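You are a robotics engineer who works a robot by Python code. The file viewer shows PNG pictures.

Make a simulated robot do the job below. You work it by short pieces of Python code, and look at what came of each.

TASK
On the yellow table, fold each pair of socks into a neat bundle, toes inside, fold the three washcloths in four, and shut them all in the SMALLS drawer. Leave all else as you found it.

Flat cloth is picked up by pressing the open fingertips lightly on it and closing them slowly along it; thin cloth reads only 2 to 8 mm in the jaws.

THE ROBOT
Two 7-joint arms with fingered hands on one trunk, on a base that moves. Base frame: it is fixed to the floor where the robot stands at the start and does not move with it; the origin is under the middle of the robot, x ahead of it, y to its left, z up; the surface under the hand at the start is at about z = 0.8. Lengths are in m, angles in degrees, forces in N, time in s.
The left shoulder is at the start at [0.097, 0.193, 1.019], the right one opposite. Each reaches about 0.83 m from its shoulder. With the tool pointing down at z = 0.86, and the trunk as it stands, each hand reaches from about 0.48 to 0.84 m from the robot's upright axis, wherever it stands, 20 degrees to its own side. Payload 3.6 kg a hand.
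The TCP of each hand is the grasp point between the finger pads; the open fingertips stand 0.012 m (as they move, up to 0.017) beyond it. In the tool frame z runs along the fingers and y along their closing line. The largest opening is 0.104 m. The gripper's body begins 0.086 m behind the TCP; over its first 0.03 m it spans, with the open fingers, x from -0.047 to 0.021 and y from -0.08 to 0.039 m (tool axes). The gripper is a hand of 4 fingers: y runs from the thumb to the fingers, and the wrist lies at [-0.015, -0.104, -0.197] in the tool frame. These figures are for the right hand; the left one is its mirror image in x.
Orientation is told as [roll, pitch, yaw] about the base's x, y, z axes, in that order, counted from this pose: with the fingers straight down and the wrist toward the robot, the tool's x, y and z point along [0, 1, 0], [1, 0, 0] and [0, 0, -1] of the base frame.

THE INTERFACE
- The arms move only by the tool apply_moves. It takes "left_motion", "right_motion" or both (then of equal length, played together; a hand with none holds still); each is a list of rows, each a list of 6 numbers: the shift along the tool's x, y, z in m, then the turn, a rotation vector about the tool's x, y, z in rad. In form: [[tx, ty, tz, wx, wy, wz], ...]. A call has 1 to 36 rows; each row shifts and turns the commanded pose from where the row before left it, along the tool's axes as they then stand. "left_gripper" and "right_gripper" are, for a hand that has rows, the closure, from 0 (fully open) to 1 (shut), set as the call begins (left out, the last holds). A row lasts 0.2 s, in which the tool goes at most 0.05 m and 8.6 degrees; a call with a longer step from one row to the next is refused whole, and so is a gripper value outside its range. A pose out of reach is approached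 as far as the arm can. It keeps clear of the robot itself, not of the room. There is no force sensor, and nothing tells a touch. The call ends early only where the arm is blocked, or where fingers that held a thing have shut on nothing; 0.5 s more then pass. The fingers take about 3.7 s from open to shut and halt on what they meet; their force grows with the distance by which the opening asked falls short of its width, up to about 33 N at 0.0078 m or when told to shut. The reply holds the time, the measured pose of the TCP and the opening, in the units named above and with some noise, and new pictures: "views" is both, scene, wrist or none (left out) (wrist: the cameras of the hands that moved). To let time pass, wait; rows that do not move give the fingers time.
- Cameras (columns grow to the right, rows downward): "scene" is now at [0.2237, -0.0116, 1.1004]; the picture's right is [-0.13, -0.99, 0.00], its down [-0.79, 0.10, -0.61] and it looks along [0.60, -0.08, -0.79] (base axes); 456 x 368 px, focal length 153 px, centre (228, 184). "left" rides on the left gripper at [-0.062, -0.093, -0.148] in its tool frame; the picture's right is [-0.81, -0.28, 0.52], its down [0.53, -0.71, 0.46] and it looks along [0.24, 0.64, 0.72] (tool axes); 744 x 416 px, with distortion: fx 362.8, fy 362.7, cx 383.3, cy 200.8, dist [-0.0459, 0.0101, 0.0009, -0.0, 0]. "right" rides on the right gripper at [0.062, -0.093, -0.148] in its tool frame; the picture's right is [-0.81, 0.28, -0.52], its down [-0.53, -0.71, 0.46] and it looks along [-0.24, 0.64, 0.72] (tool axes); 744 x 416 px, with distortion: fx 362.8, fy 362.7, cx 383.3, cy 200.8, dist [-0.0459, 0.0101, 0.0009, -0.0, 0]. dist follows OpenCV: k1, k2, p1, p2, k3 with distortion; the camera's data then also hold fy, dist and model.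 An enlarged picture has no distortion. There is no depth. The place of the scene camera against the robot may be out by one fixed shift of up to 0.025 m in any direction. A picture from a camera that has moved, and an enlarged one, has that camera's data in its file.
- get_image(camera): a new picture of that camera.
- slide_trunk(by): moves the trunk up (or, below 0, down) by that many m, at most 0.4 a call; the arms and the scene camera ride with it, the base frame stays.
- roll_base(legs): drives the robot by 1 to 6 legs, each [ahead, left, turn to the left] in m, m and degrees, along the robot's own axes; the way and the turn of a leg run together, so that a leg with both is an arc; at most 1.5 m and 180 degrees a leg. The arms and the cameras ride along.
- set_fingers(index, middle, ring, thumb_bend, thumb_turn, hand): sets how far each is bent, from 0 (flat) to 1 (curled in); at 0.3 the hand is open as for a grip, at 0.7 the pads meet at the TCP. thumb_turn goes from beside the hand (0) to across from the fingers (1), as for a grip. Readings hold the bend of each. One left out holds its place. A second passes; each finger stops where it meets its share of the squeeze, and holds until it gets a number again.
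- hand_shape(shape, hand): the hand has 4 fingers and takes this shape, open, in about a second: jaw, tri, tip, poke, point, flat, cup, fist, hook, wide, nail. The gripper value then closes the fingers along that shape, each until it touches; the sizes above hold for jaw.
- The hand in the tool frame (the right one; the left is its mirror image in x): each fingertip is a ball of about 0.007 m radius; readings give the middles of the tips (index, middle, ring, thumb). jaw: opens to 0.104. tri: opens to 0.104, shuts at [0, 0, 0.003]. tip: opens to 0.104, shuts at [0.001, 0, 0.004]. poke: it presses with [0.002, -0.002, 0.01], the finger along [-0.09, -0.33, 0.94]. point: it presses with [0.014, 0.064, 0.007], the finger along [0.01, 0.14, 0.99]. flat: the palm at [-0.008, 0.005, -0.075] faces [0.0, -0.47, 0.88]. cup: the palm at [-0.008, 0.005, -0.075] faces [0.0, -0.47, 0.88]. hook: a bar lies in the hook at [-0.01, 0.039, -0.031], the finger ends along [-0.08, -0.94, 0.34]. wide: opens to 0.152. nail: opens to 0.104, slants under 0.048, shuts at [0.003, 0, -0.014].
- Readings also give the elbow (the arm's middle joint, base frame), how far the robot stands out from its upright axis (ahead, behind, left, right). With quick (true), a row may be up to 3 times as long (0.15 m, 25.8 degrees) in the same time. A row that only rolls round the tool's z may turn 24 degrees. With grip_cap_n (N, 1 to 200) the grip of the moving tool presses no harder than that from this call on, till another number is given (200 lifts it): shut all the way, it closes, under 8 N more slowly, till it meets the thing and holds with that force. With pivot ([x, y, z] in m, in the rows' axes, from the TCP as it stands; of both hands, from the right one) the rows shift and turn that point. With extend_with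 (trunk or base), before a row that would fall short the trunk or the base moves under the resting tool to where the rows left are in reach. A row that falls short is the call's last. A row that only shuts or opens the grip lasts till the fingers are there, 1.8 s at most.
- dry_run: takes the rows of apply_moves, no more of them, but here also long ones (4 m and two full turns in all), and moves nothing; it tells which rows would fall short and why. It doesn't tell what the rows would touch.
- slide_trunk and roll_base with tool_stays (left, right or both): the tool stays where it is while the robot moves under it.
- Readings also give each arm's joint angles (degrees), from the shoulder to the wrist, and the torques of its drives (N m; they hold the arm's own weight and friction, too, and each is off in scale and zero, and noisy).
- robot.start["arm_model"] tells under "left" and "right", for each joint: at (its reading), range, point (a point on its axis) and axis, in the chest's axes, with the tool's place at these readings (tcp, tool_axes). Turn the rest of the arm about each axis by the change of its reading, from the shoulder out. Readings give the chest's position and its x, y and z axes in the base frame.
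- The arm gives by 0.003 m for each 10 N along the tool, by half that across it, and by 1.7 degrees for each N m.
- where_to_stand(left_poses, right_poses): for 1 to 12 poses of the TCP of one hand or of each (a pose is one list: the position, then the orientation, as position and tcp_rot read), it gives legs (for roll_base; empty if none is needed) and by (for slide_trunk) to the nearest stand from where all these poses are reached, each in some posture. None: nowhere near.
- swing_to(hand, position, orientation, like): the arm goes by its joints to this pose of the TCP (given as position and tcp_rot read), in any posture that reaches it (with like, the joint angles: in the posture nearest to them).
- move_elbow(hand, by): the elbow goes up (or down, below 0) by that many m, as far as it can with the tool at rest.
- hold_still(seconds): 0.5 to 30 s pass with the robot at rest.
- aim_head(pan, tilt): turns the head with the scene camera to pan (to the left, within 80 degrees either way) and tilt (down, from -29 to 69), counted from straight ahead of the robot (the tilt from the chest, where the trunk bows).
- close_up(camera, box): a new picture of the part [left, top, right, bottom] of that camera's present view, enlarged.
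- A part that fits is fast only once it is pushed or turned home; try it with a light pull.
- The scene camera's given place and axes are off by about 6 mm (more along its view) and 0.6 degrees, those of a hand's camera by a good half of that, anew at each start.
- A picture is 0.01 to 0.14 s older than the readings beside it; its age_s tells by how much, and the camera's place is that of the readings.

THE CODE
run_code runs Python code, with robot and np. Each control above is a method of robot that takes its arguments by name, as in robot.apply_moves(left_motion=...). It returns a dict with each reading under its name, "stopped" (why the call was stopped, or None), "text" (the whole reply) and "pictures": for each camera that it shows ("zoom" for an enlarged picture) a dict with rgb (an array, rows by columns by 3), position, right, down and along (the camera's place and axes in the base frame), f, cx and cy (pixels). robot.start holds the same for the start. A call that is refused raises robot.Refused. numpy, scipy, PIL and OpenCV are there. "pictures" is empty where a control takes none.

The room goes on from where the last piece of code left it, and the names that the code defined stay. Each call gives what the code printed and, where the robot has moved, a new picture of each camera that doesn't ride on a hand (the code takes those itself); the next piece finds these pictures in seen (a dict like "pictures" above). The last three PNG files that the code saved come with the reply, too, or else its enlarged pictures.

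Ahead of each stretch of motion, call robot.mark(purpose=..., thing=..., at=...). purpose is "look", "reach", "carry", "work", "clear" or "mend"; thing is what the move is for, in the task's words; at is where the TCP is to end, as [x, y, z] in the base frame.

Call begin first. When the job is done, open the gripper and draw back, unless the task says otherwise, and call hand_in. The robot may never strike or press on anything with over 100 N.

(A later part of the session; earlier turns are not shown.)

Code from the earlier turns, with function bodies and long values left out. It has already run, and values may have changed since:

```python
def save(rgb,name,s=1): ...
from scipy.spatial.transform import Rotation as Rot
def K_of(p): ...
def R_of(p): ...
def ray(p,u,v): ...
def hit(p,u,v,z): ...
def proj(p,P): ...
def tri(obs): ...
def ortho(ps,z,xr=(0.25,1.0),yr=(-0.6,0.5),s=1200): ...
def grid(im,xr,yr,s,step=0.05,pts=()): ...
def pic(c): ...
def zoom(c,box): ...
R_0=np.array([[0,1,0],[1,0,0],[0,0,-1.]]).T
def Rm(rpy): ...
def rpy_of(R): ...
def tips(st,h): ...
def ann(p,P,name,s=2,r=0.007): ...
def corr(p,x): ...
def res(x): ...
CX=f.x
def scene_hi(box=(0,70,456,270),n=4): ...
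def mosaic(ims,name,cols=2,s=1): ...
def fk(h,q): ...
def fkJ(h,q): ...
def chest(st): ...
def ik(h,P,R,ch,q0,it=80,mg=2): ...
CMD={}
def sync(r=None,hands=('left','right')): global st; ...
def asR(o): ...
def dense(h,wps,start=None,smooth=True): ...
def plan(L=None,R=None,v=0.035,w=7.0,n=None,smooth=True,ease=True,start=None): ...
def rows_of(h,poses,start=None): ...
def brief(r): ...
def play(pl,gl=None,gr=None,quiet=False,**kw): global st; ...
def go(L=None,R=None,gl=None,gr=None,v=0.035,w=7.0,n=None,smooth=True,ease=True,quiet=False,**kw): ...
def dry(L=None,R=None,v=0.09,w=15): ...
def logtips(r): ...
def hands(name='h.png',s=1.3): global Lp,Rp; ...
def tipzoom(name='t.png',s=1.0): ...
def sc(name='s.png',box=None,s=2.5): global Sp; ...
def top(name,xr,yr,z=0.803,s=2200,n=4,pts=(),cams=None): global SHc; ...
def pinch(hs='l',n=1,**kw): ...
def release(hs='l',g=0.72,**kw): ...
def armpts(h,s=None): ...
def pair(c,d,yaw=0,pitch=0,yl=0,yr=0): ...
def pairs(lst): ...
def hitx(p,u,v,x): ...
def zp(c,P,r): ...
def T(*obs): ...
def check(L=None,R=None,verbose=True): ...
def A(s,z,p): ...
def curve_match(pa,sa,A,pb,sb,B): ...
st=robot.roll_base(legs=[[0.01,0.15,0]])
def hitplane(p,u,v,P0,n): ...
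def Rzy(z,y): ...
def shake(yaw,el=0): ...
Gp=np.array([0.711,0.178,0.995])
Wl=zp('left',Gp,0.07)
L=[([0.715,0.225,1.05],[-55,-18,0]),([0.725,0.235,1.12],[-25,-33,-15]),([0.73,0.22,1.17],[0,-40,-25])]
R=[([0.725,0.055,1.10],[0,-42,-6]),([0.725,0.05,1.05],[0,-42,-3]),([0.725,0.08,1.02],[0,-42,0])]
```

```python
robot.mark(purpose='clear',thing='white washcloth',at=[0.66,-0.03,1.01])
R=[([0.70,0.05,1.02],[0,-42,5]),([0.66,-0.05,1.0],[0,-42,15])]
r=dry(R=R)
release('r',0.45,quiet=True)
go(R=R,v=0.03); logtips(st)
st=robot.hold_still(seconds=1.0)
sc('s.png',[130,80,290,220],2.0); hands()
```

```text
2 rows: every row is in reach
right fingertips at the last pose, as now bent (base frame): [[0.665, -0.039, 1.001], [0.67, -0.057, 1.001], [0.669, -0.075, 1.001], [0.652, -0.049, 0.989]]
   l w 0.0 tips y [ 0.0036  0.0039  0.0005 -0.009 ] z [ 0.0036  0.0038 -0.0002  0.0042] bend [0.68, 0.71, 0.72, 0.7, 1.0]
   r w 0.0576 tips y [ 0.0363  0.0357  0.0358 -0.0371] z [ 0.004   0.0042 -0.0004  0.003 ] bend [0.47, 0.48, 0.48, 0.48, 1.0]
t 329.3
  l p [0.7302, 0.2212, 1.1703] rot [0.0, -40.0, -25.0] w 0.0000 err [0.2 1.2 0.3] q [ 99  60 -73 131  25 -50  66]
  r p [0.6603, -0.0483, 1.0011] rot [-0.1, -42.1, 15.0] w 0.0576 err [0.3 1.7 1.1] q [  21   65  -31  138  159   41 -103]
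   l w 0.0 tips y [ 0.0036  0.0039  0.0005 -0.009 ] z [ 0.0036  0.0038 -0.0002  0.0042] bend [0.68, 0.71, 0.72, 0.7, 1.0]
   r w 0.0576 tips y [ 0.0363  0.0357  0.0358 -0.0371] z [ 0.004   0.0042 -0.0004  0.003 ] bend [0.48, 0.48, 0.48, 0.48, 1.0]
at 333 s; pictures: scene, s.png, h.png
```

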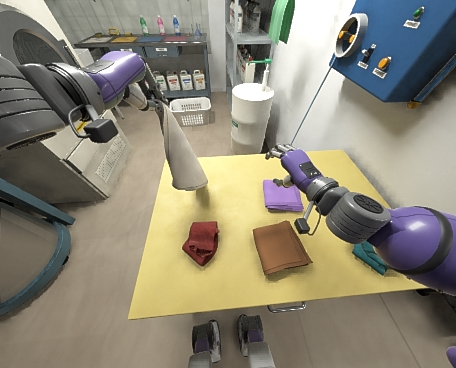

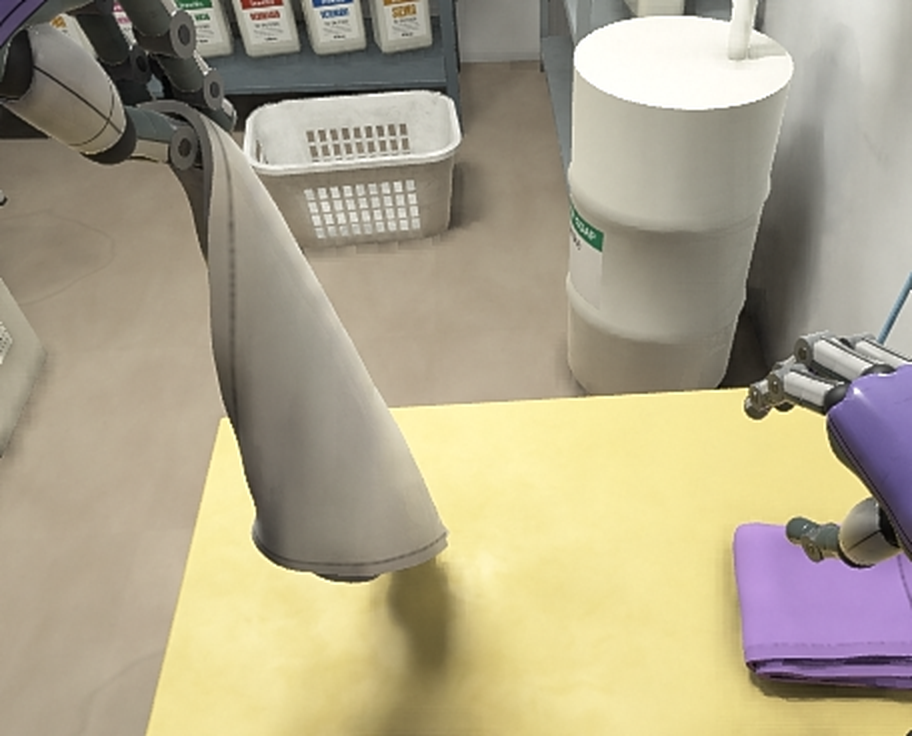

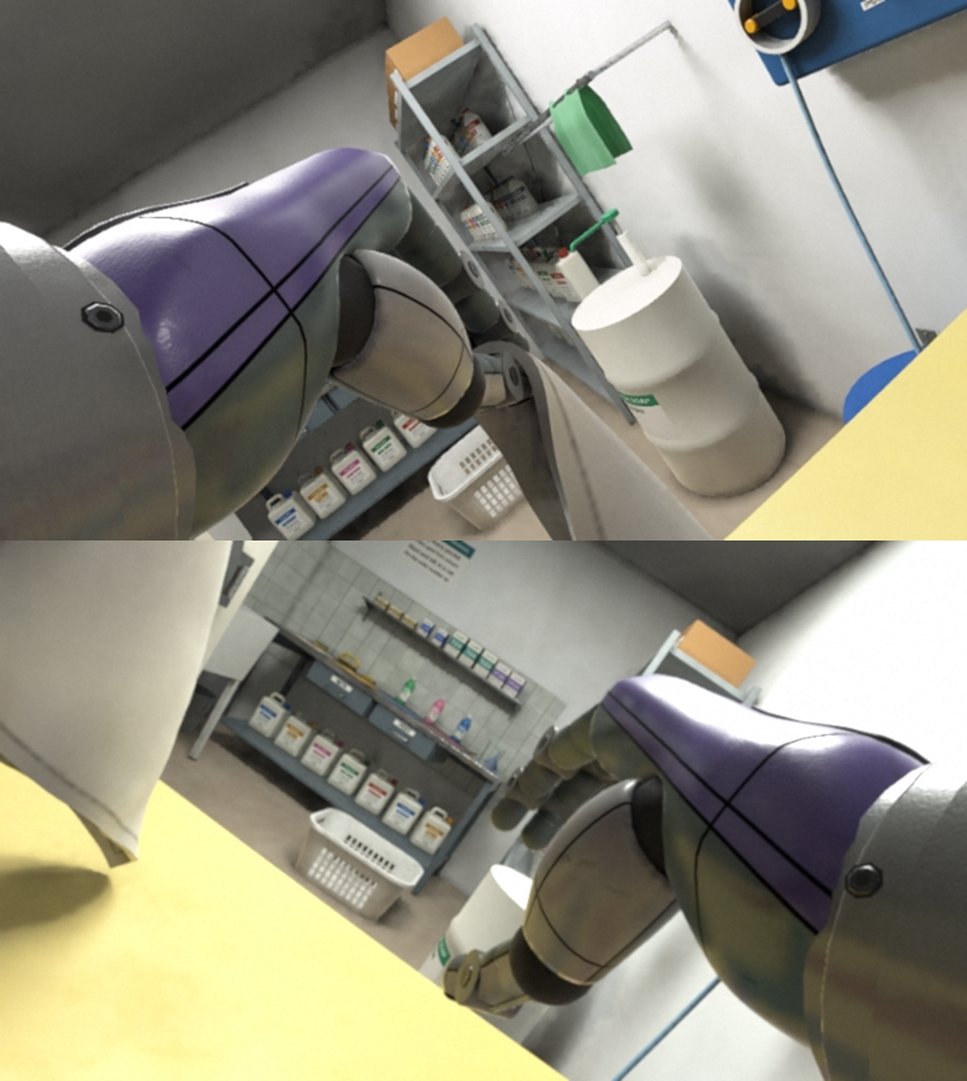

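```python
Ws=corr(zoom('scene',[150,130,226,200]),CX); save(Ws['rgb'],'s.png',2.2)
Wr=zoom('right',[0,60,200,290]); save(Wr['rgb'],'w.png',1.5)
print('C4',T((Rp,1.3,130,858-540),(Sp,2,446,545)))
print(Sp['position'])
for z in (0.88,0.9,0.92,0.94): print(z,hit(Sp,255/2,538/2,z).round(3),np.linalg.norm(hit(Sp,255/2,538/2,z)-[0.73,0.22,1.17]).round(3))
```

```text
C4 (array([0.75 , 0.148, 0.85 ]), array([8., 8.]))
[0.37570333 0.1169803  1.33324962]
0.88 [0.741 0.284 0.88 ] 0.297
0.9 [0.725 0.276 0.9  ] 0.276
0.92 [0.709 0.269 0.92 ] 0.256
0.94 [0.693 0.262 0.94 ] 0.237
at 337 s; pictures: s.png, w.png
```

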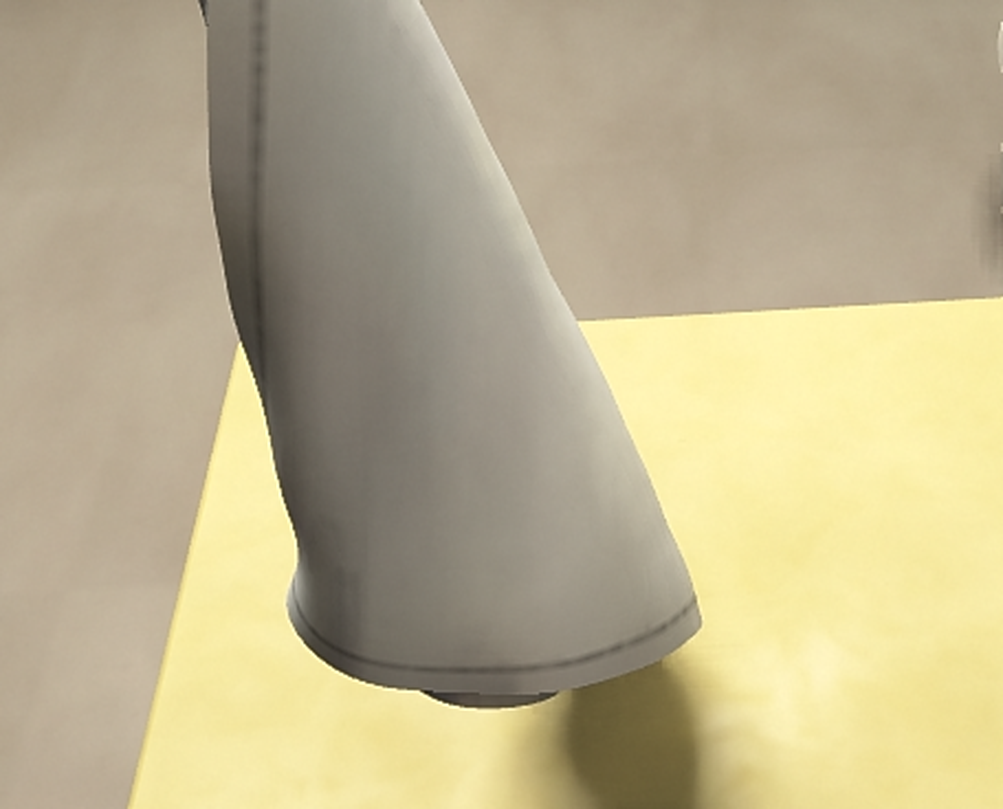

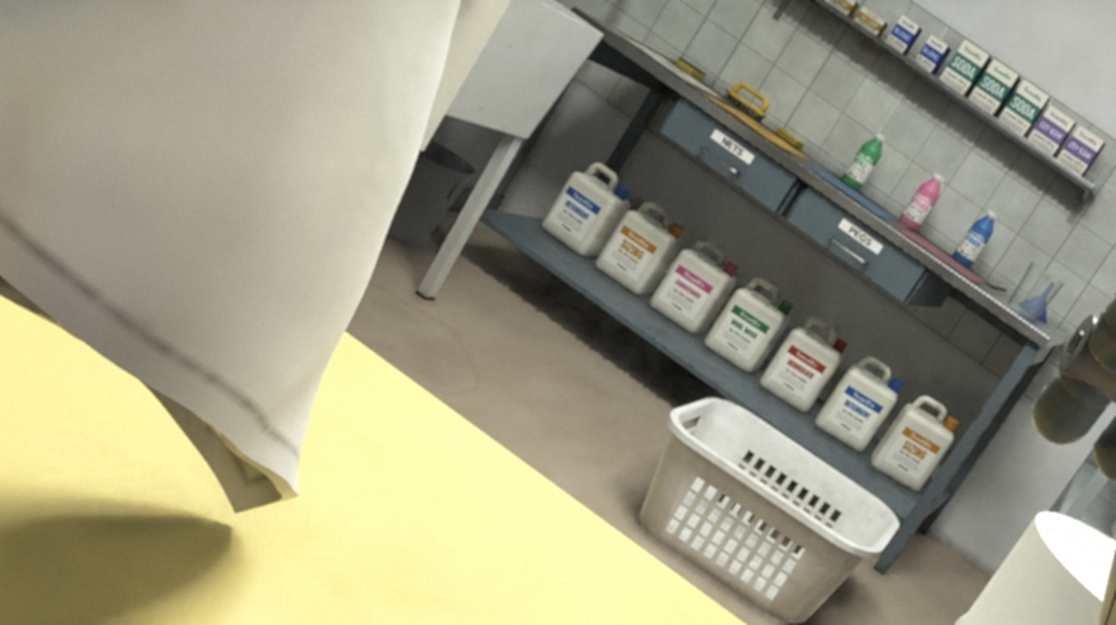

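```python
for o_ in ([0,-25,10],[15,-25,15],[25,-25,20],[-15,-25,15]):
    L=[([0.675,0.17,1.165],o_)]
    r=robot.dry_run(left_motion=rows_of('left',plan(L,None,0.05,10,ease=False)['left'])); print(o_,r['text'].split('\n')[0], Rm(o_)[:,2].round(2)); check(L=L)
```

```text
[0, -25, 10] every row is in reach [ 0.42  0.07 -0.91]
left clear: wall 0.669 box 0.557 table 0.339 ikerr 0.0001 q [ 116   27  -82  130   39 -113   97] elbow [0.54 0.44 1.27]
[15, -25, 15] every row is in reach [ 0.33  0.36 -0.88]
left clear: wall 0.604 box 0.540 table 0.340 ikerr 0.0005 q [ 137   13 -102  118   59 -113  109] elbow [0.53 0.37 1.37]
[25, -25, 20] every row is in reach [ 0.22  0.53 -0.82]
left clear: wall 0.560 box 0.492 table 0.340 ikerr 0.0002 q [ 144    3 -111  107   72 -113  109] elbow [0.52 0.31 1.4 ]
[-15, -25, 15] every row is in reach [ 0.46 -0.14 -0.88]
left clear: wall 0.685 box 0.557 table 0.335 ikerr 0.0000 q [ 103   31  -70  135   29 -110   97] elbow [0.53 0.46 1.21]
at 340 s; pictures: scene
```

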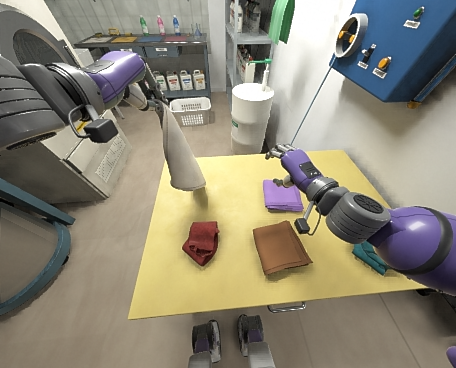

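```python
robot.mark(purpose='work',thing='white washcloth',at=[0.675,0.15,1.165])
go(L=[([0.675,0.15,1.165],[17,-25,17])],v=0.02,w=5); logtips(st)
st=robot.hold_still(seconds=1.0)
sc('s.png',[150,110,290,230],2.0); hands()
```

```text
t 343.4
  l p [0.6754, 0.1515, 1.165] rot [16.9, -25.1, 17.3] w 0.0000 err [0.4 1.5 0. ] q [ 137    8 -103  112   62 -115  109]
  r p [0.6603, -0.0485, 1.0003] rot [-0.1, -42.0, 14.9] w 0.0576 err [0.3 1.5 0.3] q [  21   65  -31  137  158   41 -103]
   l w 0.0 tips y [ 0.0036  0.0039  0.0005 -0.009 ] z [ 0.0036  0.0038 -0.0002  0.0042] bend [0.69, 0.71, 0.72, 0.7, 1.0]
   r w 0.0576 tips y [ 0.0363  0.0357  0.0358 -0.0371] z [ 0.004   0.0042 -0.0004  0.003 ] bend [0.48, 0.48, 0.48, 0.48, 1.0]
at 347 s; pictures: scene, s.png, h.png
```

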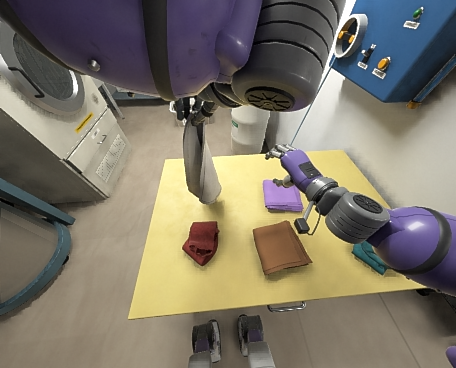

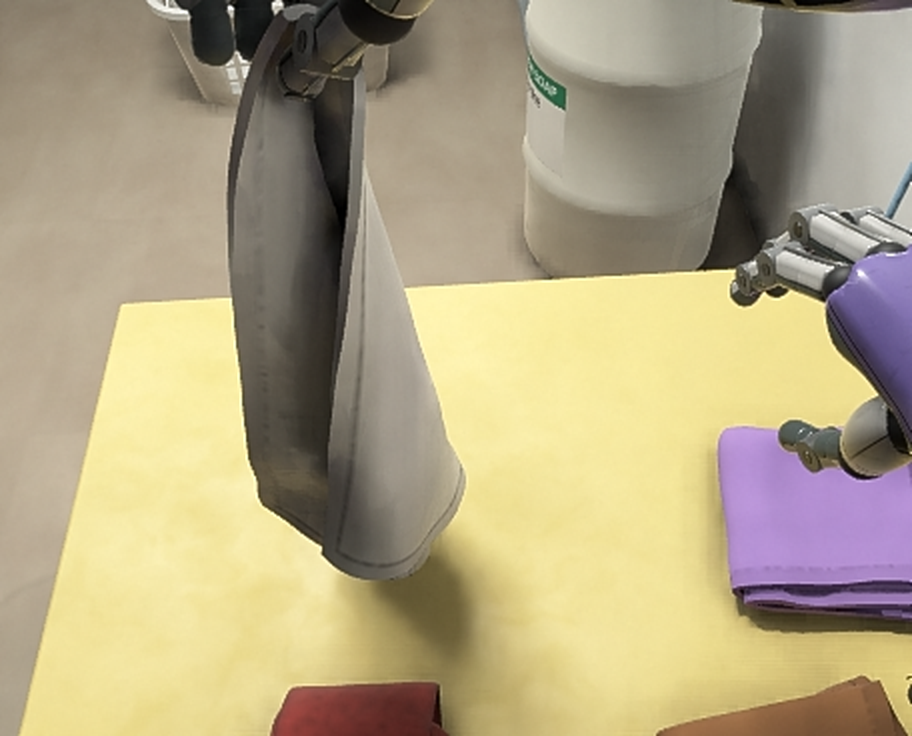

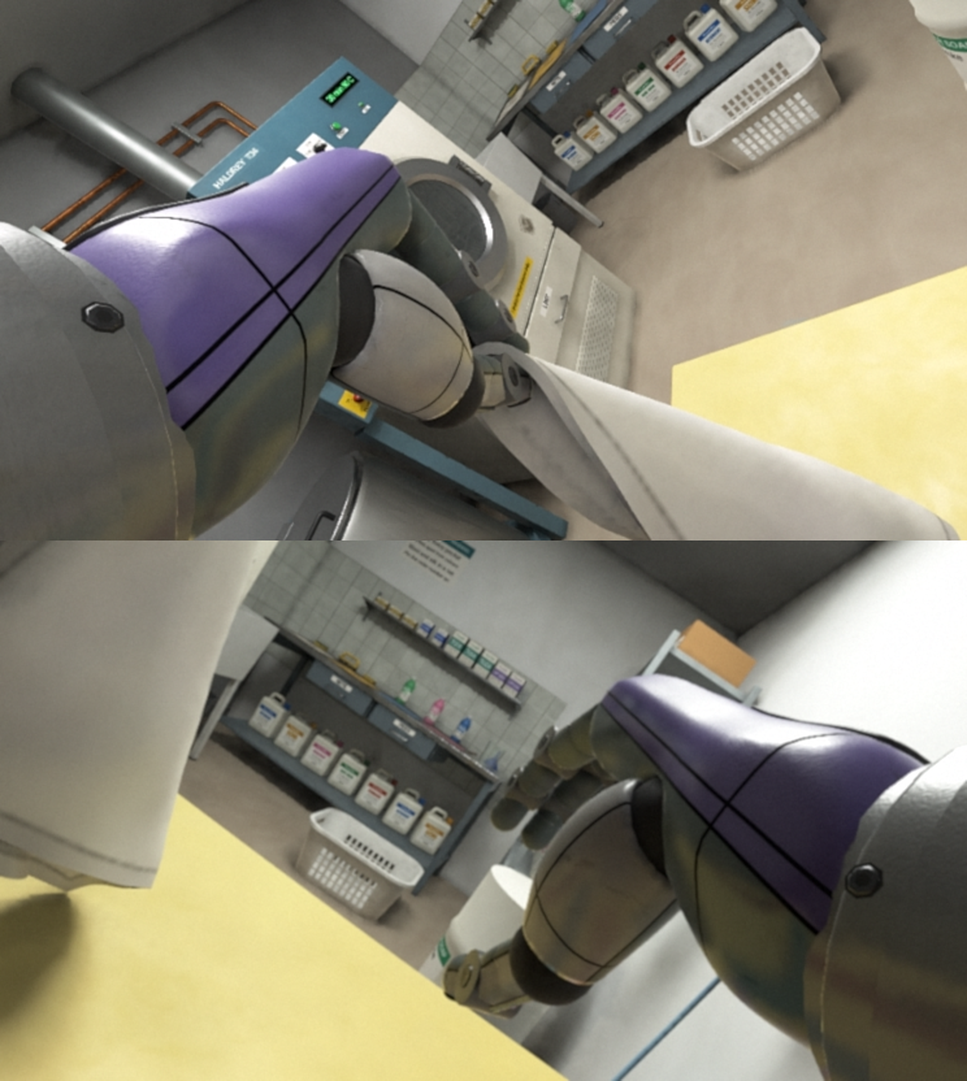

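```python
Pl=np.array(st['left_position'])
for z in (0.89,0.90,0.91,0.92): 
    a=hit(Sp,325/2,552/2,z); b=hit(Sp,258/2,495/2,z); print(z,a.round(3),np.linalg.norm(a-Pl).round(3),b.round(3),np.linalg.norm(b-Pl).round(3))
for P,yw in [([0.78,0.13,1.17],40),([0.78,0.13,1.17],50),([0.78,0.18,1.17],55),([0.76,0.20,1.17],55),([0.76,0.16,1.17],65)]:
    L=[(P,[17,-22,yw])]
    r=robot.dry_run(left_motion=rows_of('left',plan(L,None,0.04,8,ease=False)['left'])); print(P,yw,r['text'].split('\n')[0][:130]); check(L=L)
def rshake(yaw,el=0):
    a=np.radians(yaw); e=np.radians(el)
    return Rzy([np.cos(a)*np.cos(e),np.sin(a)*np.cos(e),np.sin(e)],[np.sin(a),-np.cos(a),0])
ch=chest(st)
for yw in (10,-10,-25,-40):
    for P in ([0.73,0.10,0.935],[0.73,0.16,0.935]):
        q,e,pts=ik('right',np.array(P),rshake(yw,-15),ch,np.array([40,5,-30,90,0,-60,100.]),it=200); print(yw,P,q.round(),round(e,4),pts[3].round(2),pts[5].round(2))
```

```text
0.89 [0.647 0.184 0.89 ] 0.278 [0.689 0.221 0.89 ] 0.284
0.9 [0.641 0.182 0.9  ] 0.269 [0.682 0.219 0.9  ] 0.273
0.91 [0.635 0.181 0.91 ] 0.26 [0.675 0.217 0.91 ] 0.263
0.92 [0.629 0.179 0.92 ] 0.251 [0.668 0.214 0.92 ] 0.253
[0.78, 0.13, 1.17] 40 every row is in reach
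left clear: wall 0.503 box 0.381 table 0.403 ikerr 0.0005 q [ 132  -11 -109   60   65 -111   95] elbow [0.53 0.24 1.34]
[0.78, 0.13, 1.17] 50 every row is in reach
left clear: wall 0.488 box 0.359 table 0.401 ikerr 0.0003 q [ 131  -19 -117   43   73 -113   94] elbow [0.52 0.2  1.33]
[0.78, 0.18, 1.17] 55 every row is in reach
left clear: wall 0.532 box 0.398 table 0.406 ikerr 0.0003 q [ 134  -12 -120   51   78 -113   99] elbow [0.53 0.23 1.34]
[0.76, 0.2, 1.17] 55 every row is in reach
left clear: wall 0.551 box 0.422 table 0.413 ikerr 0.0001 q [ 138   -7 -121   64   82 -113  106] elbow [0.53 0.26 1.37]
[0.76, 0.16, 1.17] 65 left hand would fall short: row 7 (row 7: the arm would meet the robot's body; short by 0.005 m and 3.0 degrees; no clear posture 
left clear: wall 0.506 box 0.377 table 0.409 ikerr 0.0085 q [ 137  -21 -135   43   97 -113  103] elbow [0.51 0.19 1.35]
10 [0.73, 0.1, 0.935] [ 21. -13. -31.  96. -80. -62. 150.] 0.0005 [0.27 0.02 0.94] [0.52 0.17 0.97]
10 [0.73, 0.16, 0.935] [ 25. -18. -36.  86. -85. -68. 155.] 0.0001 [0.29 0.05 0.95] [0.52 0.23 0.97]
-10 [0.73, 0.1, 0.935] [ 31. -21. -33.  77. -89. -85. 162.] 0.0005 [0.32 0.06 0.96] [0.56 0.24 0.97]
-10 [0.73, 0.16, 0.935] [  44.  -21.  -48.   62.  -74. -100.  170.] 0.0003 [0.38 0.07 0.99] [0.56 0.3  0.97]
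-25 [0.73, 0.1, 0.935] [  45.  -21.  -40.   62.  -77. -107.  170.] 0.0093 [0.39 0.07 0.99] [0.59 0.27 0.98]
-25 [0.73, 0.16, 0.935] [  50.  -21.  -51.   60.  -66. -113.  170.] 0.0367 [0.4  0.07 1.  ] [0.58 0.3  0.99]
-40 [0.73, 0.1, 0.935] [  48.  -21.  -38.   60.  -75. -113.  170.] 0.0492 [0.4  0.07 1.  ] [0.61 0.26 0.99]
-40 [0.73, 0.16, 0.935] [  49.  -21.  -45.   61.  -71. -113.  170.] 0.0843 [0.4  0.07 1.  ] [0.59 0.29 0.99]
at 347 s; pictures: scene
```

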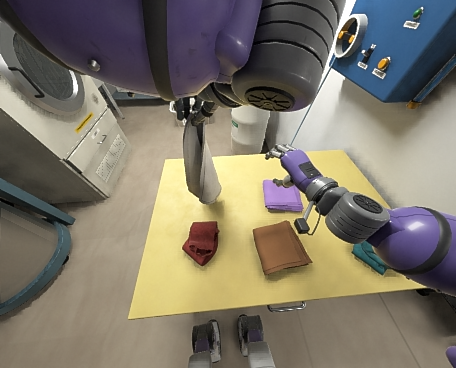

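```python
L=[([0.74,0.135,1.175],[17,-23,34]),([0.78,0.125,1.18],[17,-22,50])]
R=[([0.63,-0.02,0.985],[35,-30,-15]),([0.645,0.115,0.96],rshake(0,-15))]
print(Rot.from_matrix(rshake(0,-15)@R_0.T).as_euler('xyz',degrees=True))
from scipy.spatial.transform import Slerp
Rmid=Slerp([0,1],Rot.from_matrix([CMD['right'][1],rshake(0,-15)]))(0.5).as_matrix()
R=[([0.635,0.0,0.985],Rmid),([0.645,0.115,0.96],rshake(0,-15))]
r=dry(L=L,R=R,v=0.04,w=10); check(L=L,R=R)
r=dry(R=R+[([0.74,0.115,0.935],rshake(-15,-15))],v=0.04,w=10)
```

```text
[ 75.   0. -90.]
11 rows: every row is in reach
left fingertips at the last pose, as now bent (base frame): [[0.786, 0.129, 1.177], [0.774, 0.137, 1.181], [0.759, 0.14, 1.187], [0.775, 0.121, 1.173]]
right fingertips at the last pose, as now bent (base frame): [[0.651, 0.08, 0.965], [0.646, 0.08, 0.949], [0.638, 0.08, 0.934], [0.648, 0.153, 0.96]]
left clear: wall 0.483 box 0.354 table 0.401 ikerr 0.0005 q [ 131  -21 -116   40   72 -113   92] elbow [0.52 0.19 1.33]
right clear: wall 0.189 box 0.362 table 0.097 ikerr 0.0000 q [ 10 -19 -39 102  85  75 -28] elbow [0.22 0.06 0.95]
13 rows: every row is in reach
right fingertips at the last pose, as now bent (base frame): [[0.736, 0.08, 0.94], [0.732, 0.081, 0.924], [0.724, 0.083, 0.908], [0.753, 0.151, 0.935]]
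at 347 s; pictures: scene
```

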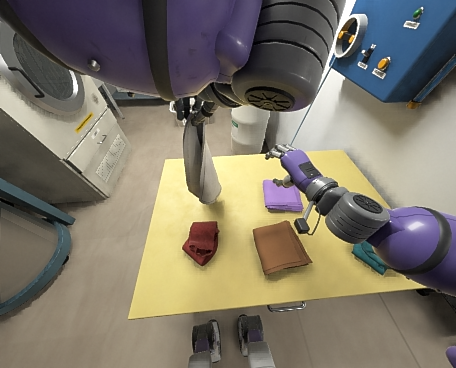

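```python
robot.mark(purpose='reach',thing='white washcloth',at=[0.645,0.115,0.96])
go(L=L,R=R,v=0.03,w=7,gr=0.45); logtips(st); print(st['right_elbow'],st['left_elbow'])
st=robot.hold_still(seconds=0.6)
sc('s.png',[150,110,290,230],2.0); hands()
```

```text
t 350.3
  l p [0.7803, 0.126, 1.18] rot [17.1, -22.1, 49.9] w 0.0000 err [0.3 1.  0. ] q [ 130  -20 -110   40   65 -115   91]
  r p [0.6452, 0.1164, 0.9609] rot [75.2, 0.0, -90.2] w 0.0576 err [0.2 1.4 0.9] q [ 24  -6 -53 102  99  95 -27]
   l w 0.0 tips y [ 0.0036  0.0041  0.0005 -0.0093] z [ 0.0036  0.005  -0.0002  0.0039] bend [0.69, 0.71, 0.72, 0.7, 1.0]
   r w 0.0576 tips y [ 0.0363  0.0357  0.0358 -0.0371] z [ 0.004   0.0042 -0.0004  0.003 ] bend [0.48, 0.48, 0.48, 0.48, 1.0]
[0.282, -0.005, 0.932] [0.521, 0.192, 1.318]
at 352 s; pictures: scene, s.png, h.png
```

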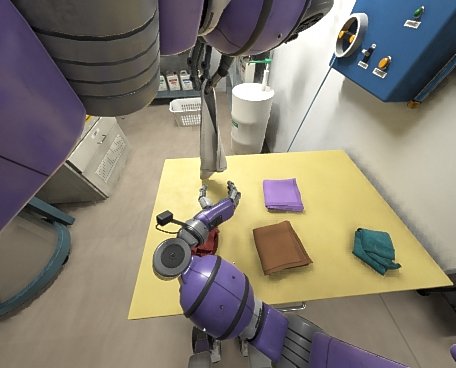

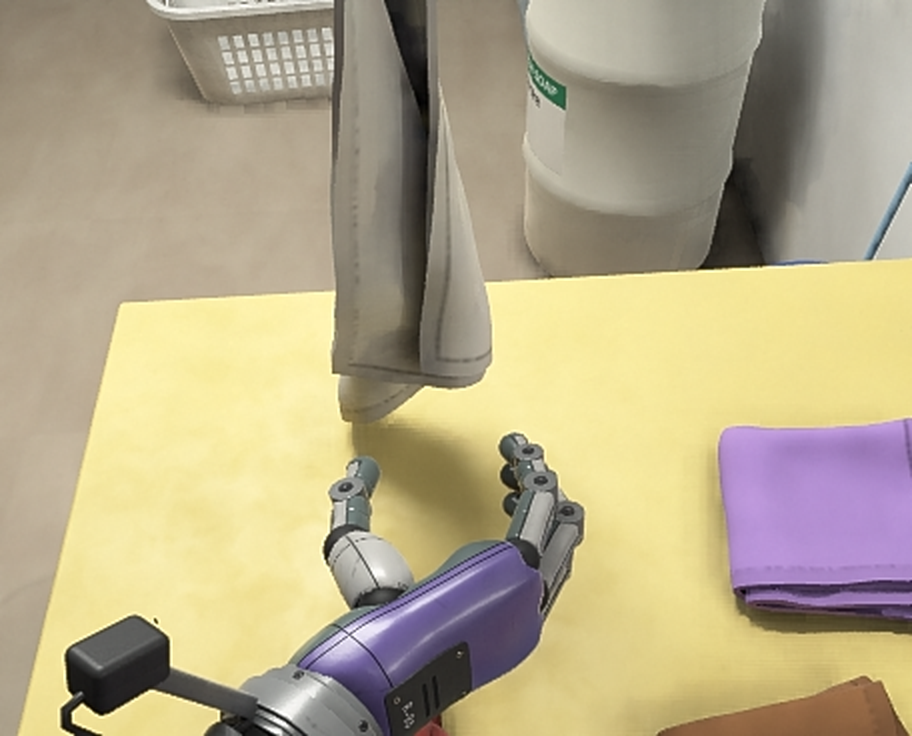

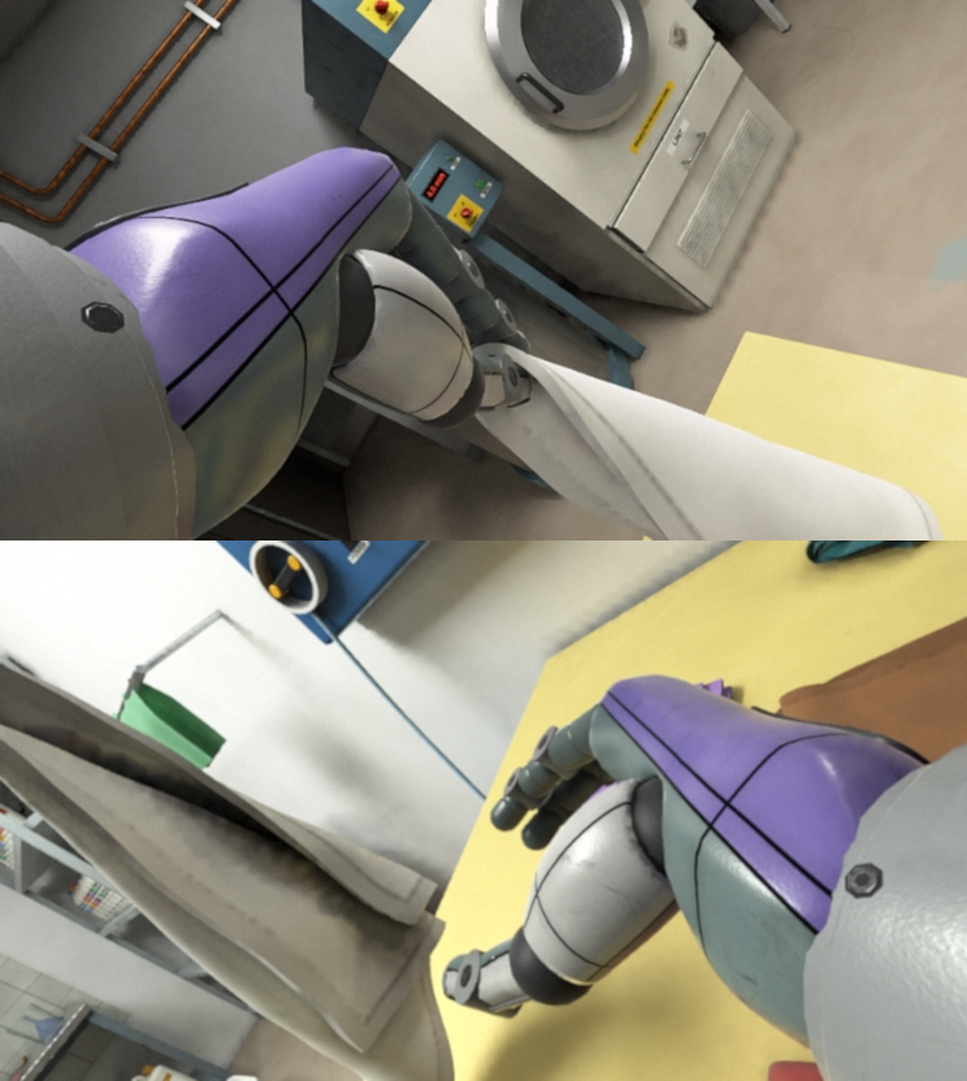

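```python
Ws=corr(zoom('scene',[190,145,240,190]),CX); save(Ws['rgb'],'s.png',2.2)
Wr=zoom('right',[200,200,420,416]); save(Wr['rgb'],'w.png',1.5); print(Wr['rgb'].shape,Ws['rgb'].shape)
print('C1',T((Rp,1.3,415,925-540),(Sp,2,422,372)),'C3',T((Rp,1.3,365,1050-540),(Sp,2,335,373)))
```

```text
(417, 744, 3) (368, 456, 3)
C1 (array([0.709, 0.12 , 0.955]), array([2.9, 2.9])) C3 (array([0.733, 0.17 , 0.937]), array([0.3, 0.3]))
at 352 s; pictures: s.png, w.png
```

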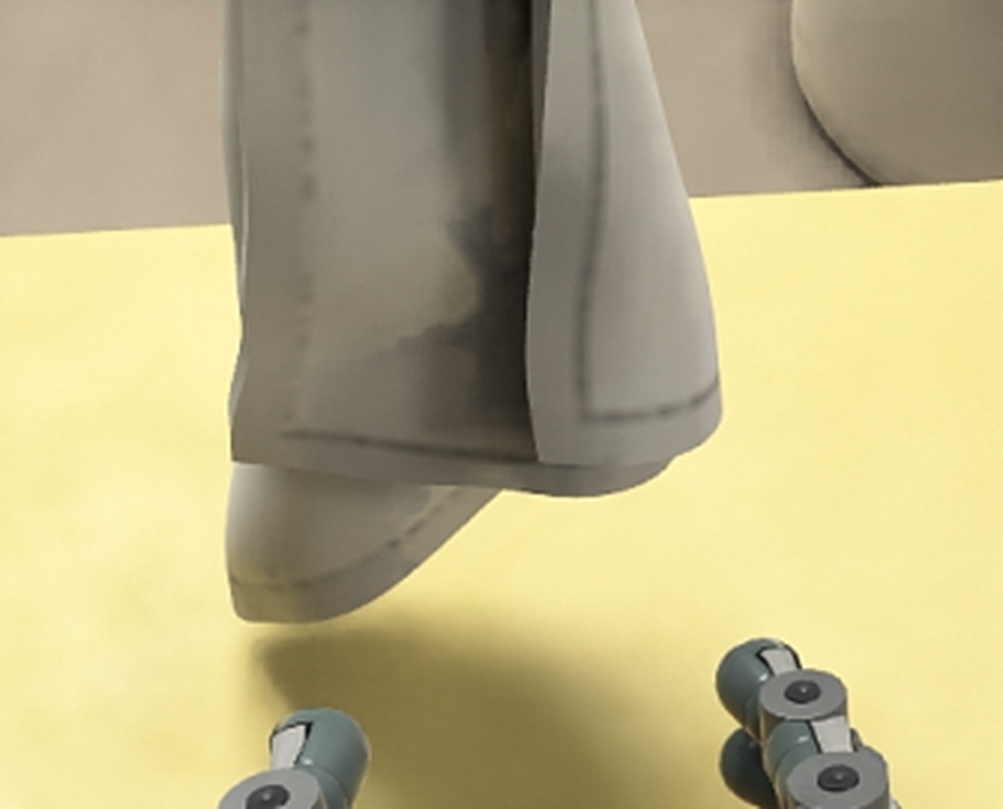

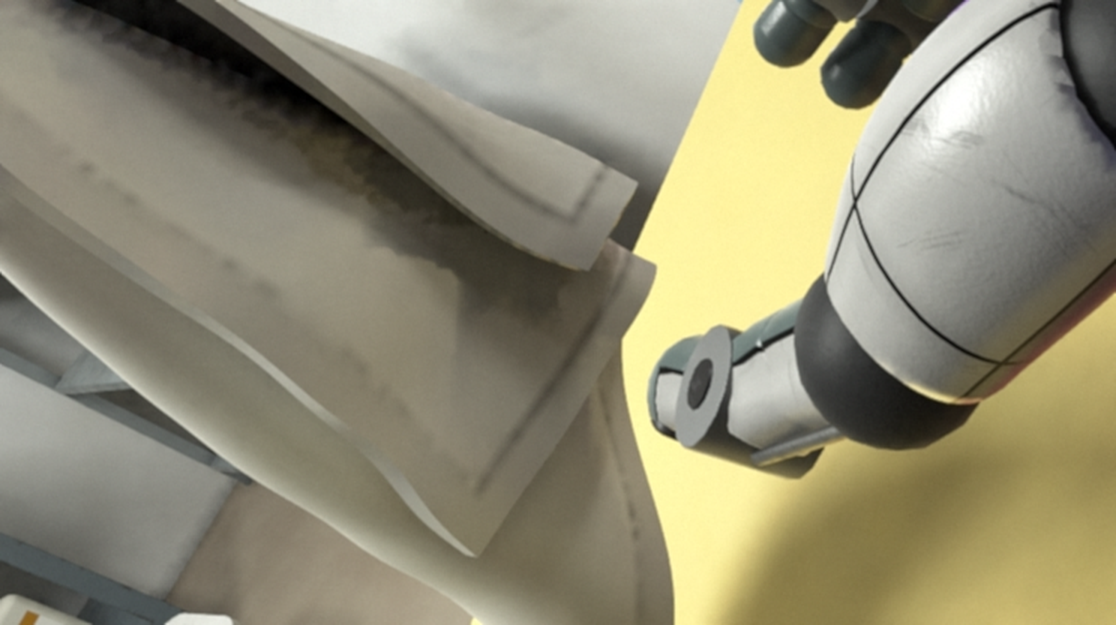

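```python
print('C1',T((Wr,1.5,588,269),(Ws,2.2,538,463)),'st1',T((Wr,1.5,572,216),(Ws,2.2,586,416)))
print('C3',T((Wr,1.5,476,555),(Ws,2.2,234,461)),'st3',T((Wr,1.5,480,492),(Ws,2.2,283,434)))
print('C1 rim'); curve_match(Ws,2.2,[(580,465),(620,463),(660,456)],Wr,1.5,[(588,269),(610,230),(637,185)])
print('C3 rim'); curve_match(Ws,2.2,[(300,470),(400,481),(500,490),(560,497),(620,492)],Wr,1.5,[(476,555),(520,485),(580,402),(622,340),(645,302),(656,266)])
print('C1 hem'); curve_match(Wr,1.5,[(540,255),(480,220),(420,175),(350,118)],Ws,2.2,[(538,463),(529,400),(527,340),(533,220),(545,100),(550,0)])
```

```text
C1 (array([0.716, 0.113, 0.95 ]), array([0., 0.])) st1 (array([0.719, 0.103, 0.957]), array([0.2, 0.2]))
C3 (array([0.735, 0.17 , 0.936]), array([0.5, 0.5])) st3 (array([0.736, 0.16 , 0.941]), array([1., 1.]))
C1 rim
   (array([0.715, 0.105, 0.949]), array([0., 0.]))
   (array([0.716, 0.098, 0.948]), array([0., 0.]))
   (array([0.719, 0.09 , 0.945]), array([0.1, 0.1]))
C3 rim
   (array([0.733, 0.158, 0.934]), array([0., 0.]))
   (array([0.732, 0.14 , 0.93 ]), array([0.1, 0.1]))
   (array([0.731, 0.121, 0.926]), array([0.1, 0.1]))
   (array([0.729, 0.109, 0.924]), array([0., 0.]))
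   (array([0.729, 0.097, 0.924]), array([0., 0.]))
C1 hem
   (array([0.723, 0.114, 0.958]), array([0., 0.]))
   (array([0.729, 0.112, 0.973]), array([0.1, 0.1]))
   (array([0.732, 0.11 , 0.989]), array([0., 0.]))
   (array([0.734, 0.108, 1.009]), array([0.1, 0.1]))
at 352 s; pictures: none, as the robot has not moved
```

```python
Rg=rshake(-25,-6)
R=[([0.69,0.115,0.972],rshake(-18,-9)),([0.712,0.105,0.972],Rg),([0.721,0.088,0.972],Rg),([0.721,0.07,0.972],Rg)]
r=dry(R=R,v=0.02,w=8)
if 'every row' in r['text']:
    robot.mark(purpose='reach',thing='white washcloth',at=[0.721,0.07,0.972])
    go(R=R,v=0.012,w=5); print(tips(st,'right').round(3))
    Ws=corr(zoom('scene',[190,140,246,190]),CX); save(Ws['rgb'],'s.png',2.2)
    Wr=zoom('right',[220,200,440,416]); save(Wr['rgb'],'w.png',1.5)
```

```text
6 rows: every row is in reach
right fingertips at the last pose, as now bent (base frame): [[0.71, 0.037, 0.978], [0.708, 0.037, 0.961], [0.703, 0.04, 0.945], [0.74, 0.103, 0.973]]
t 354.8
  l p [0.7807, 0.1265, 1.1803] rot [17.1, -22.1, 49.8] w 0.0000 err [0.7 1.5 0.3] q [ 130  -20 -110   40   65 -115   91]
  r p [0.7213, 0.0712, 0.9727] rot [83.9, 0.0, -115.1] w 0.0576 err [0.3 1.2 0.7] q [ 49 -12 -51  69 107 115  -7]
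[[0.71  0.036 0.979]
 [0.709 0.038 0.961]
 [0.703 0.04  0.945]
 [0.74  0.104 0.972]]
at 357 s; pictures: scene, s.png, w.png
```

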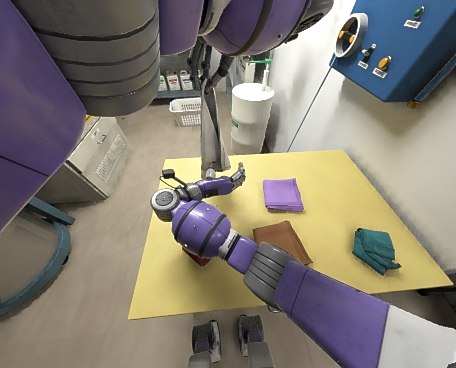

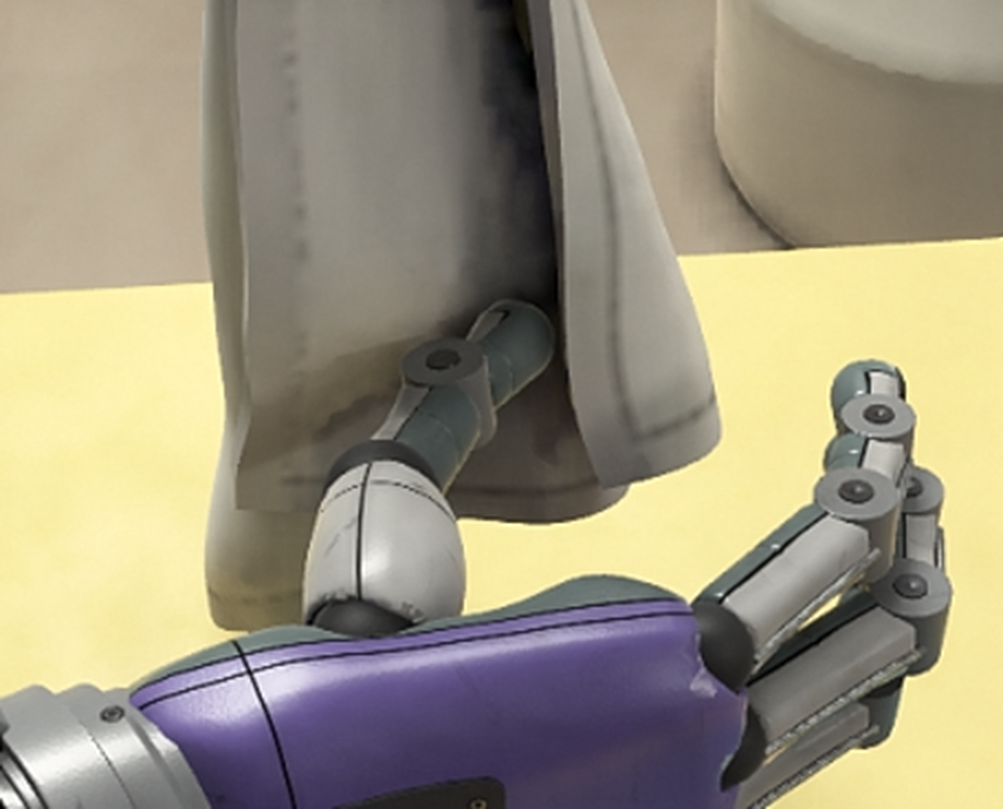

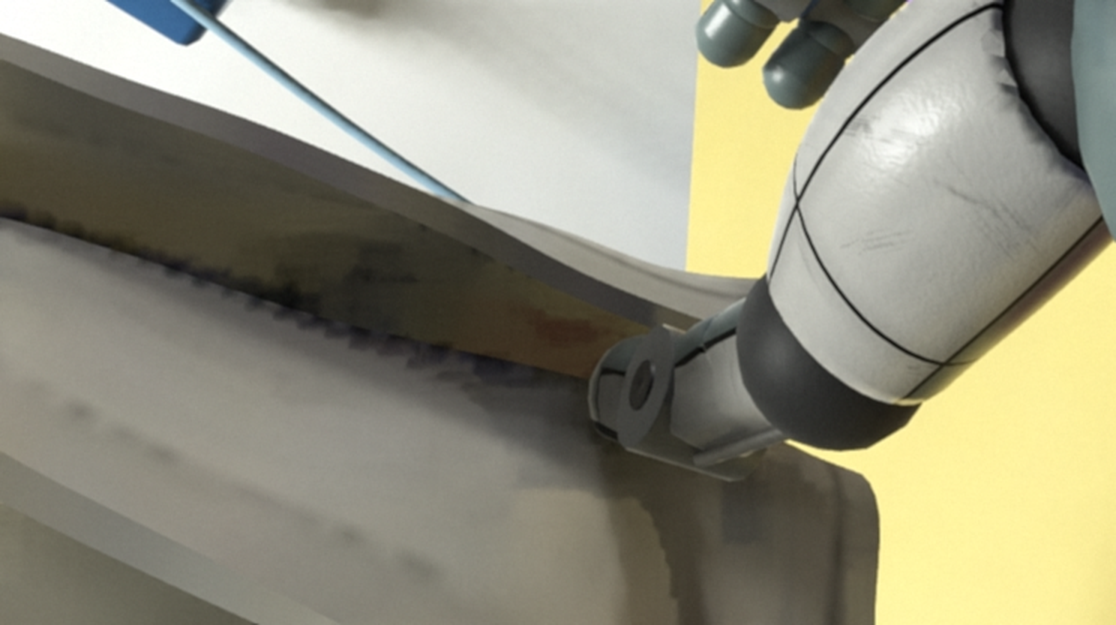

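```python
R=[([0.729,0.088,0.97],rshake(-21,-6))]
r=dry(R=R,v=0.01,w=3)
robot.mark(purpose='work',thing='white washcloth',at=[0.729,0.088,0.97])
go(R=R,n=9,ease=False,gr=1.0,grip_cap_n=14,quiet=True)
pinch('r',quiet=True)
Ws=corr(zoom('scene',[190,140,246,190]),CX); save(Ws['rgb'],'s.png',2.2)
Wr=zoom('right',[220,200,440,416]); save(Wr['rgb'],'w.png',1.5)
```

```text
2 rows: every row is in reach
right fingertips at the last pose, as now bent (base frame): [[0.721, 0.054, 0.976], [0.719, 0.055, 0.959], [0.714, 0.057, 0.943], [0.745, 0.123, 0.971]]
   l w 0.0 tips y [ 0.0036  0.0041  0.0005 -0.0093] z [ 0.0036  0.005  -0.0002  0.0039] bend [0.69, 0.71, 0.72, 0.7, 1.0]
   r w 0.0 tips y [ 0.003   0.0044  0.0001 -0.0111] z [ 0.0037  0.0052 -0.0004  0.0046] bend [0.7, 0.7, 0.72, 0.7, 1.0]
at 363 s; pictures: scene, s.png, w.png
```

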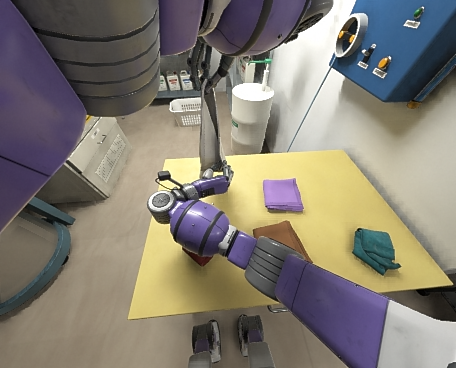

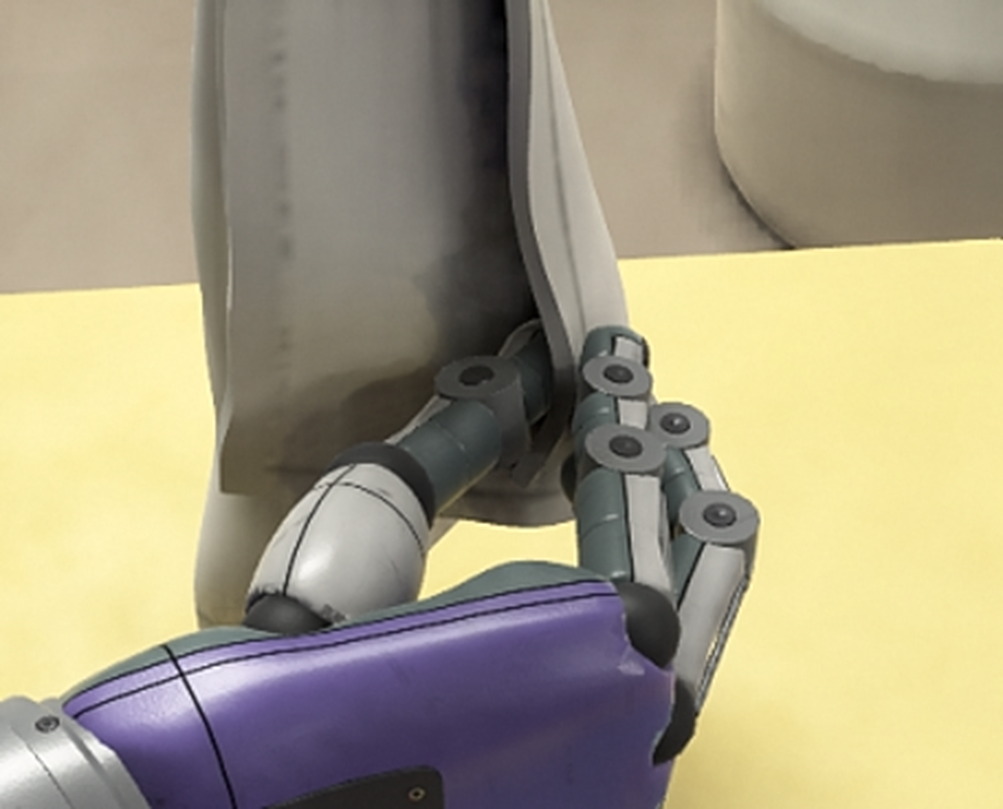

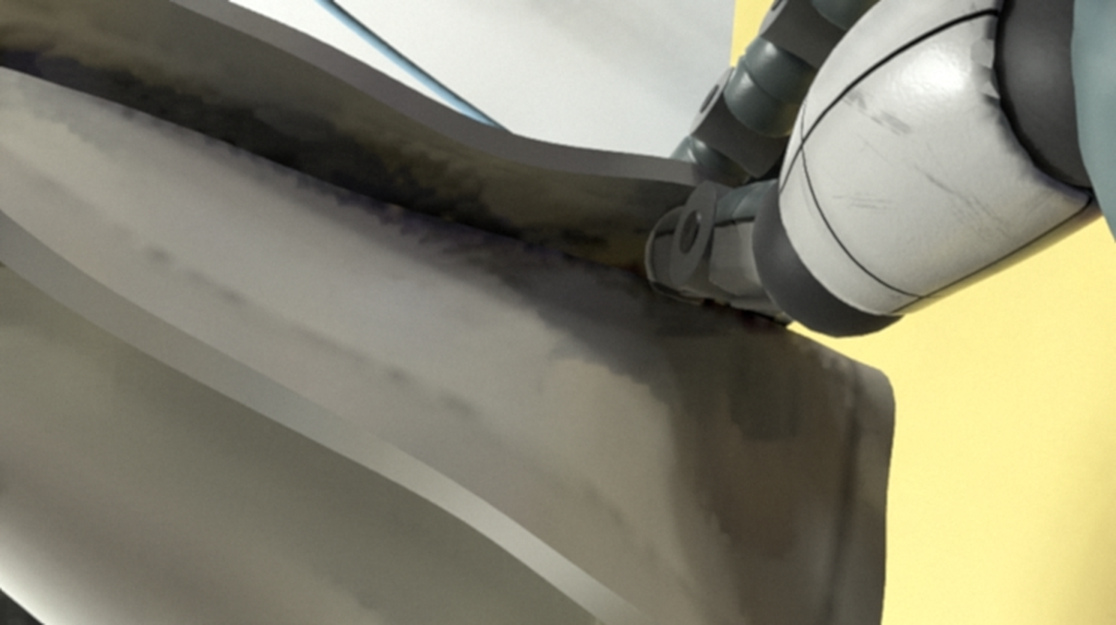

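```python
Rend=Rm([0,-40,0])
Rmid=Slerp([0,1],Rot.from_matrix([CMD['right'][1],Rend]))(0.5).as_matrix()
L=[([0.75,0.19,1.155],[10,-28,20]),([0.70,0.25,1.10],[0,-35,-15])]
R=[([0.705,0.035,1.015],Rmid),([0.70,0.028,1.10],Rend)]
r=dry(L=L,R=R,v=0.04,w=10); check(L=L,R=R)
L2=L+[([0.70,0.25,1.05],[0,-35,-15]),([0.83,0.25,0.94],[0,-35,-15]),([0.71,0.25,0.835],[0,-36,-12])]
R2=R+[([0.70,0.028,1.05],[0,-40,0]),([0.83,0.028,0.94],[0,-38,0]),([0.71,0.028,0.835],[0,-36,0])]
r=dry(L=L2,R=R2,v=0.04,w=10)
pl=plan(L,R,0.03,7); print([round(float(np.linalg.norm(a[0]-b[0])),3) for a,b in zip(pl['left'],pl['right'])])
```

```text
11 rows: every row is in reach
left fingertips at the last pose, as now bent (base frame): [[0.705, 0.246, 1.099], [0.709, 0.26, 1.1], [0.707, 0.277, 1.1], [0.696, 0.253, 1.092]]
right fingertips at the last pose, as now bent (base frame): [[0.705, 0.031, 1.1], [0.706, 0.018, 1.1], [0.7, 0.001, 1.101], [0.694, 0.028, 1.091]]
left clear: wall 0.496 box 0.370 table 0.332 ikerr 0.0000 q [ 140   55 -132  139    5  -58  107] elbow [0.43 0.57 1.32]
right clear: wall 0.270 box 0.366 table 0.071 ikerr 0.0018 q [  34   -2  -18  140  162   78 -170] elbow [ 0.35 -0.04  0.94]
21 rows: every row is in reach
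left fingertips at the last pose, as now bent (base frame): [[0.715, 0.246, 0.834], [0.719, 0.261, 0.835], [0.716, 0.278, 0.835], [0.706, 0.253, 0.827]]
right fingertips at the last pose, as now bent (base frame): [[0.715, 0.031, 0.835], [0.717, 0.018, 0.834], [0.71, 0.001, 0.836], [0.704, 0.028, 0.826]]
[0.218, 0.216, 0.215, 0.215, 0.215, 0.215, 0.215, 0.214, 0.212, 0.211, 0.21, 0.209, 0.21, 0.212, 0.215, 0.22, 0.222]
at 363 s; pictures: scene
```

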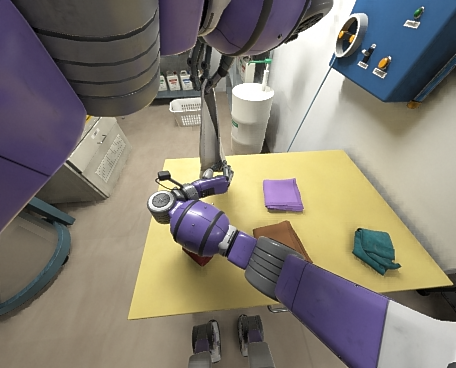

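```python
robot.mark(purpose='work',thing='white washcloth',at=[0.70,0.028,1.10])
go(L=L,R=R,v=0.028,w=6.5); logtips(st)
sc('s.png',[140,100,290,230],2.0); hands()
```

```text
t 366.9
  l p [0.6996, 0.2511, 1.1001] rot [0.1, -34.8, -15.1] w 0.0000 err [-0.4  1.1  0.1] q [ 133   59 -123  139    8  -59  100]
  r p [0.7003, 0.0295, 1.101] rot [0.0, -40.1, 0.2] w 0.0000 err [0.3 1.5 1. ] q [  39   11  -25  140  164   82 -155]
   l w 0.0 tips y [ 0.0036  0.0031  0.0005 -0.0095] z [ 0.0036  0.0035 -0.0002  0.0045] bend [0.69, 0.71, 0.72, 0.7, 1.0]
   r w 0.0 tips y [ 0.0029  0.0029  0.0001 -0.0111] z [ 0.0038  0.0044 -0.0004  0.0046] bend [0.7, 0.71, 0.72, 0.7, 1.0]
at 369 s; pictures: scene, s.png, h.png
```

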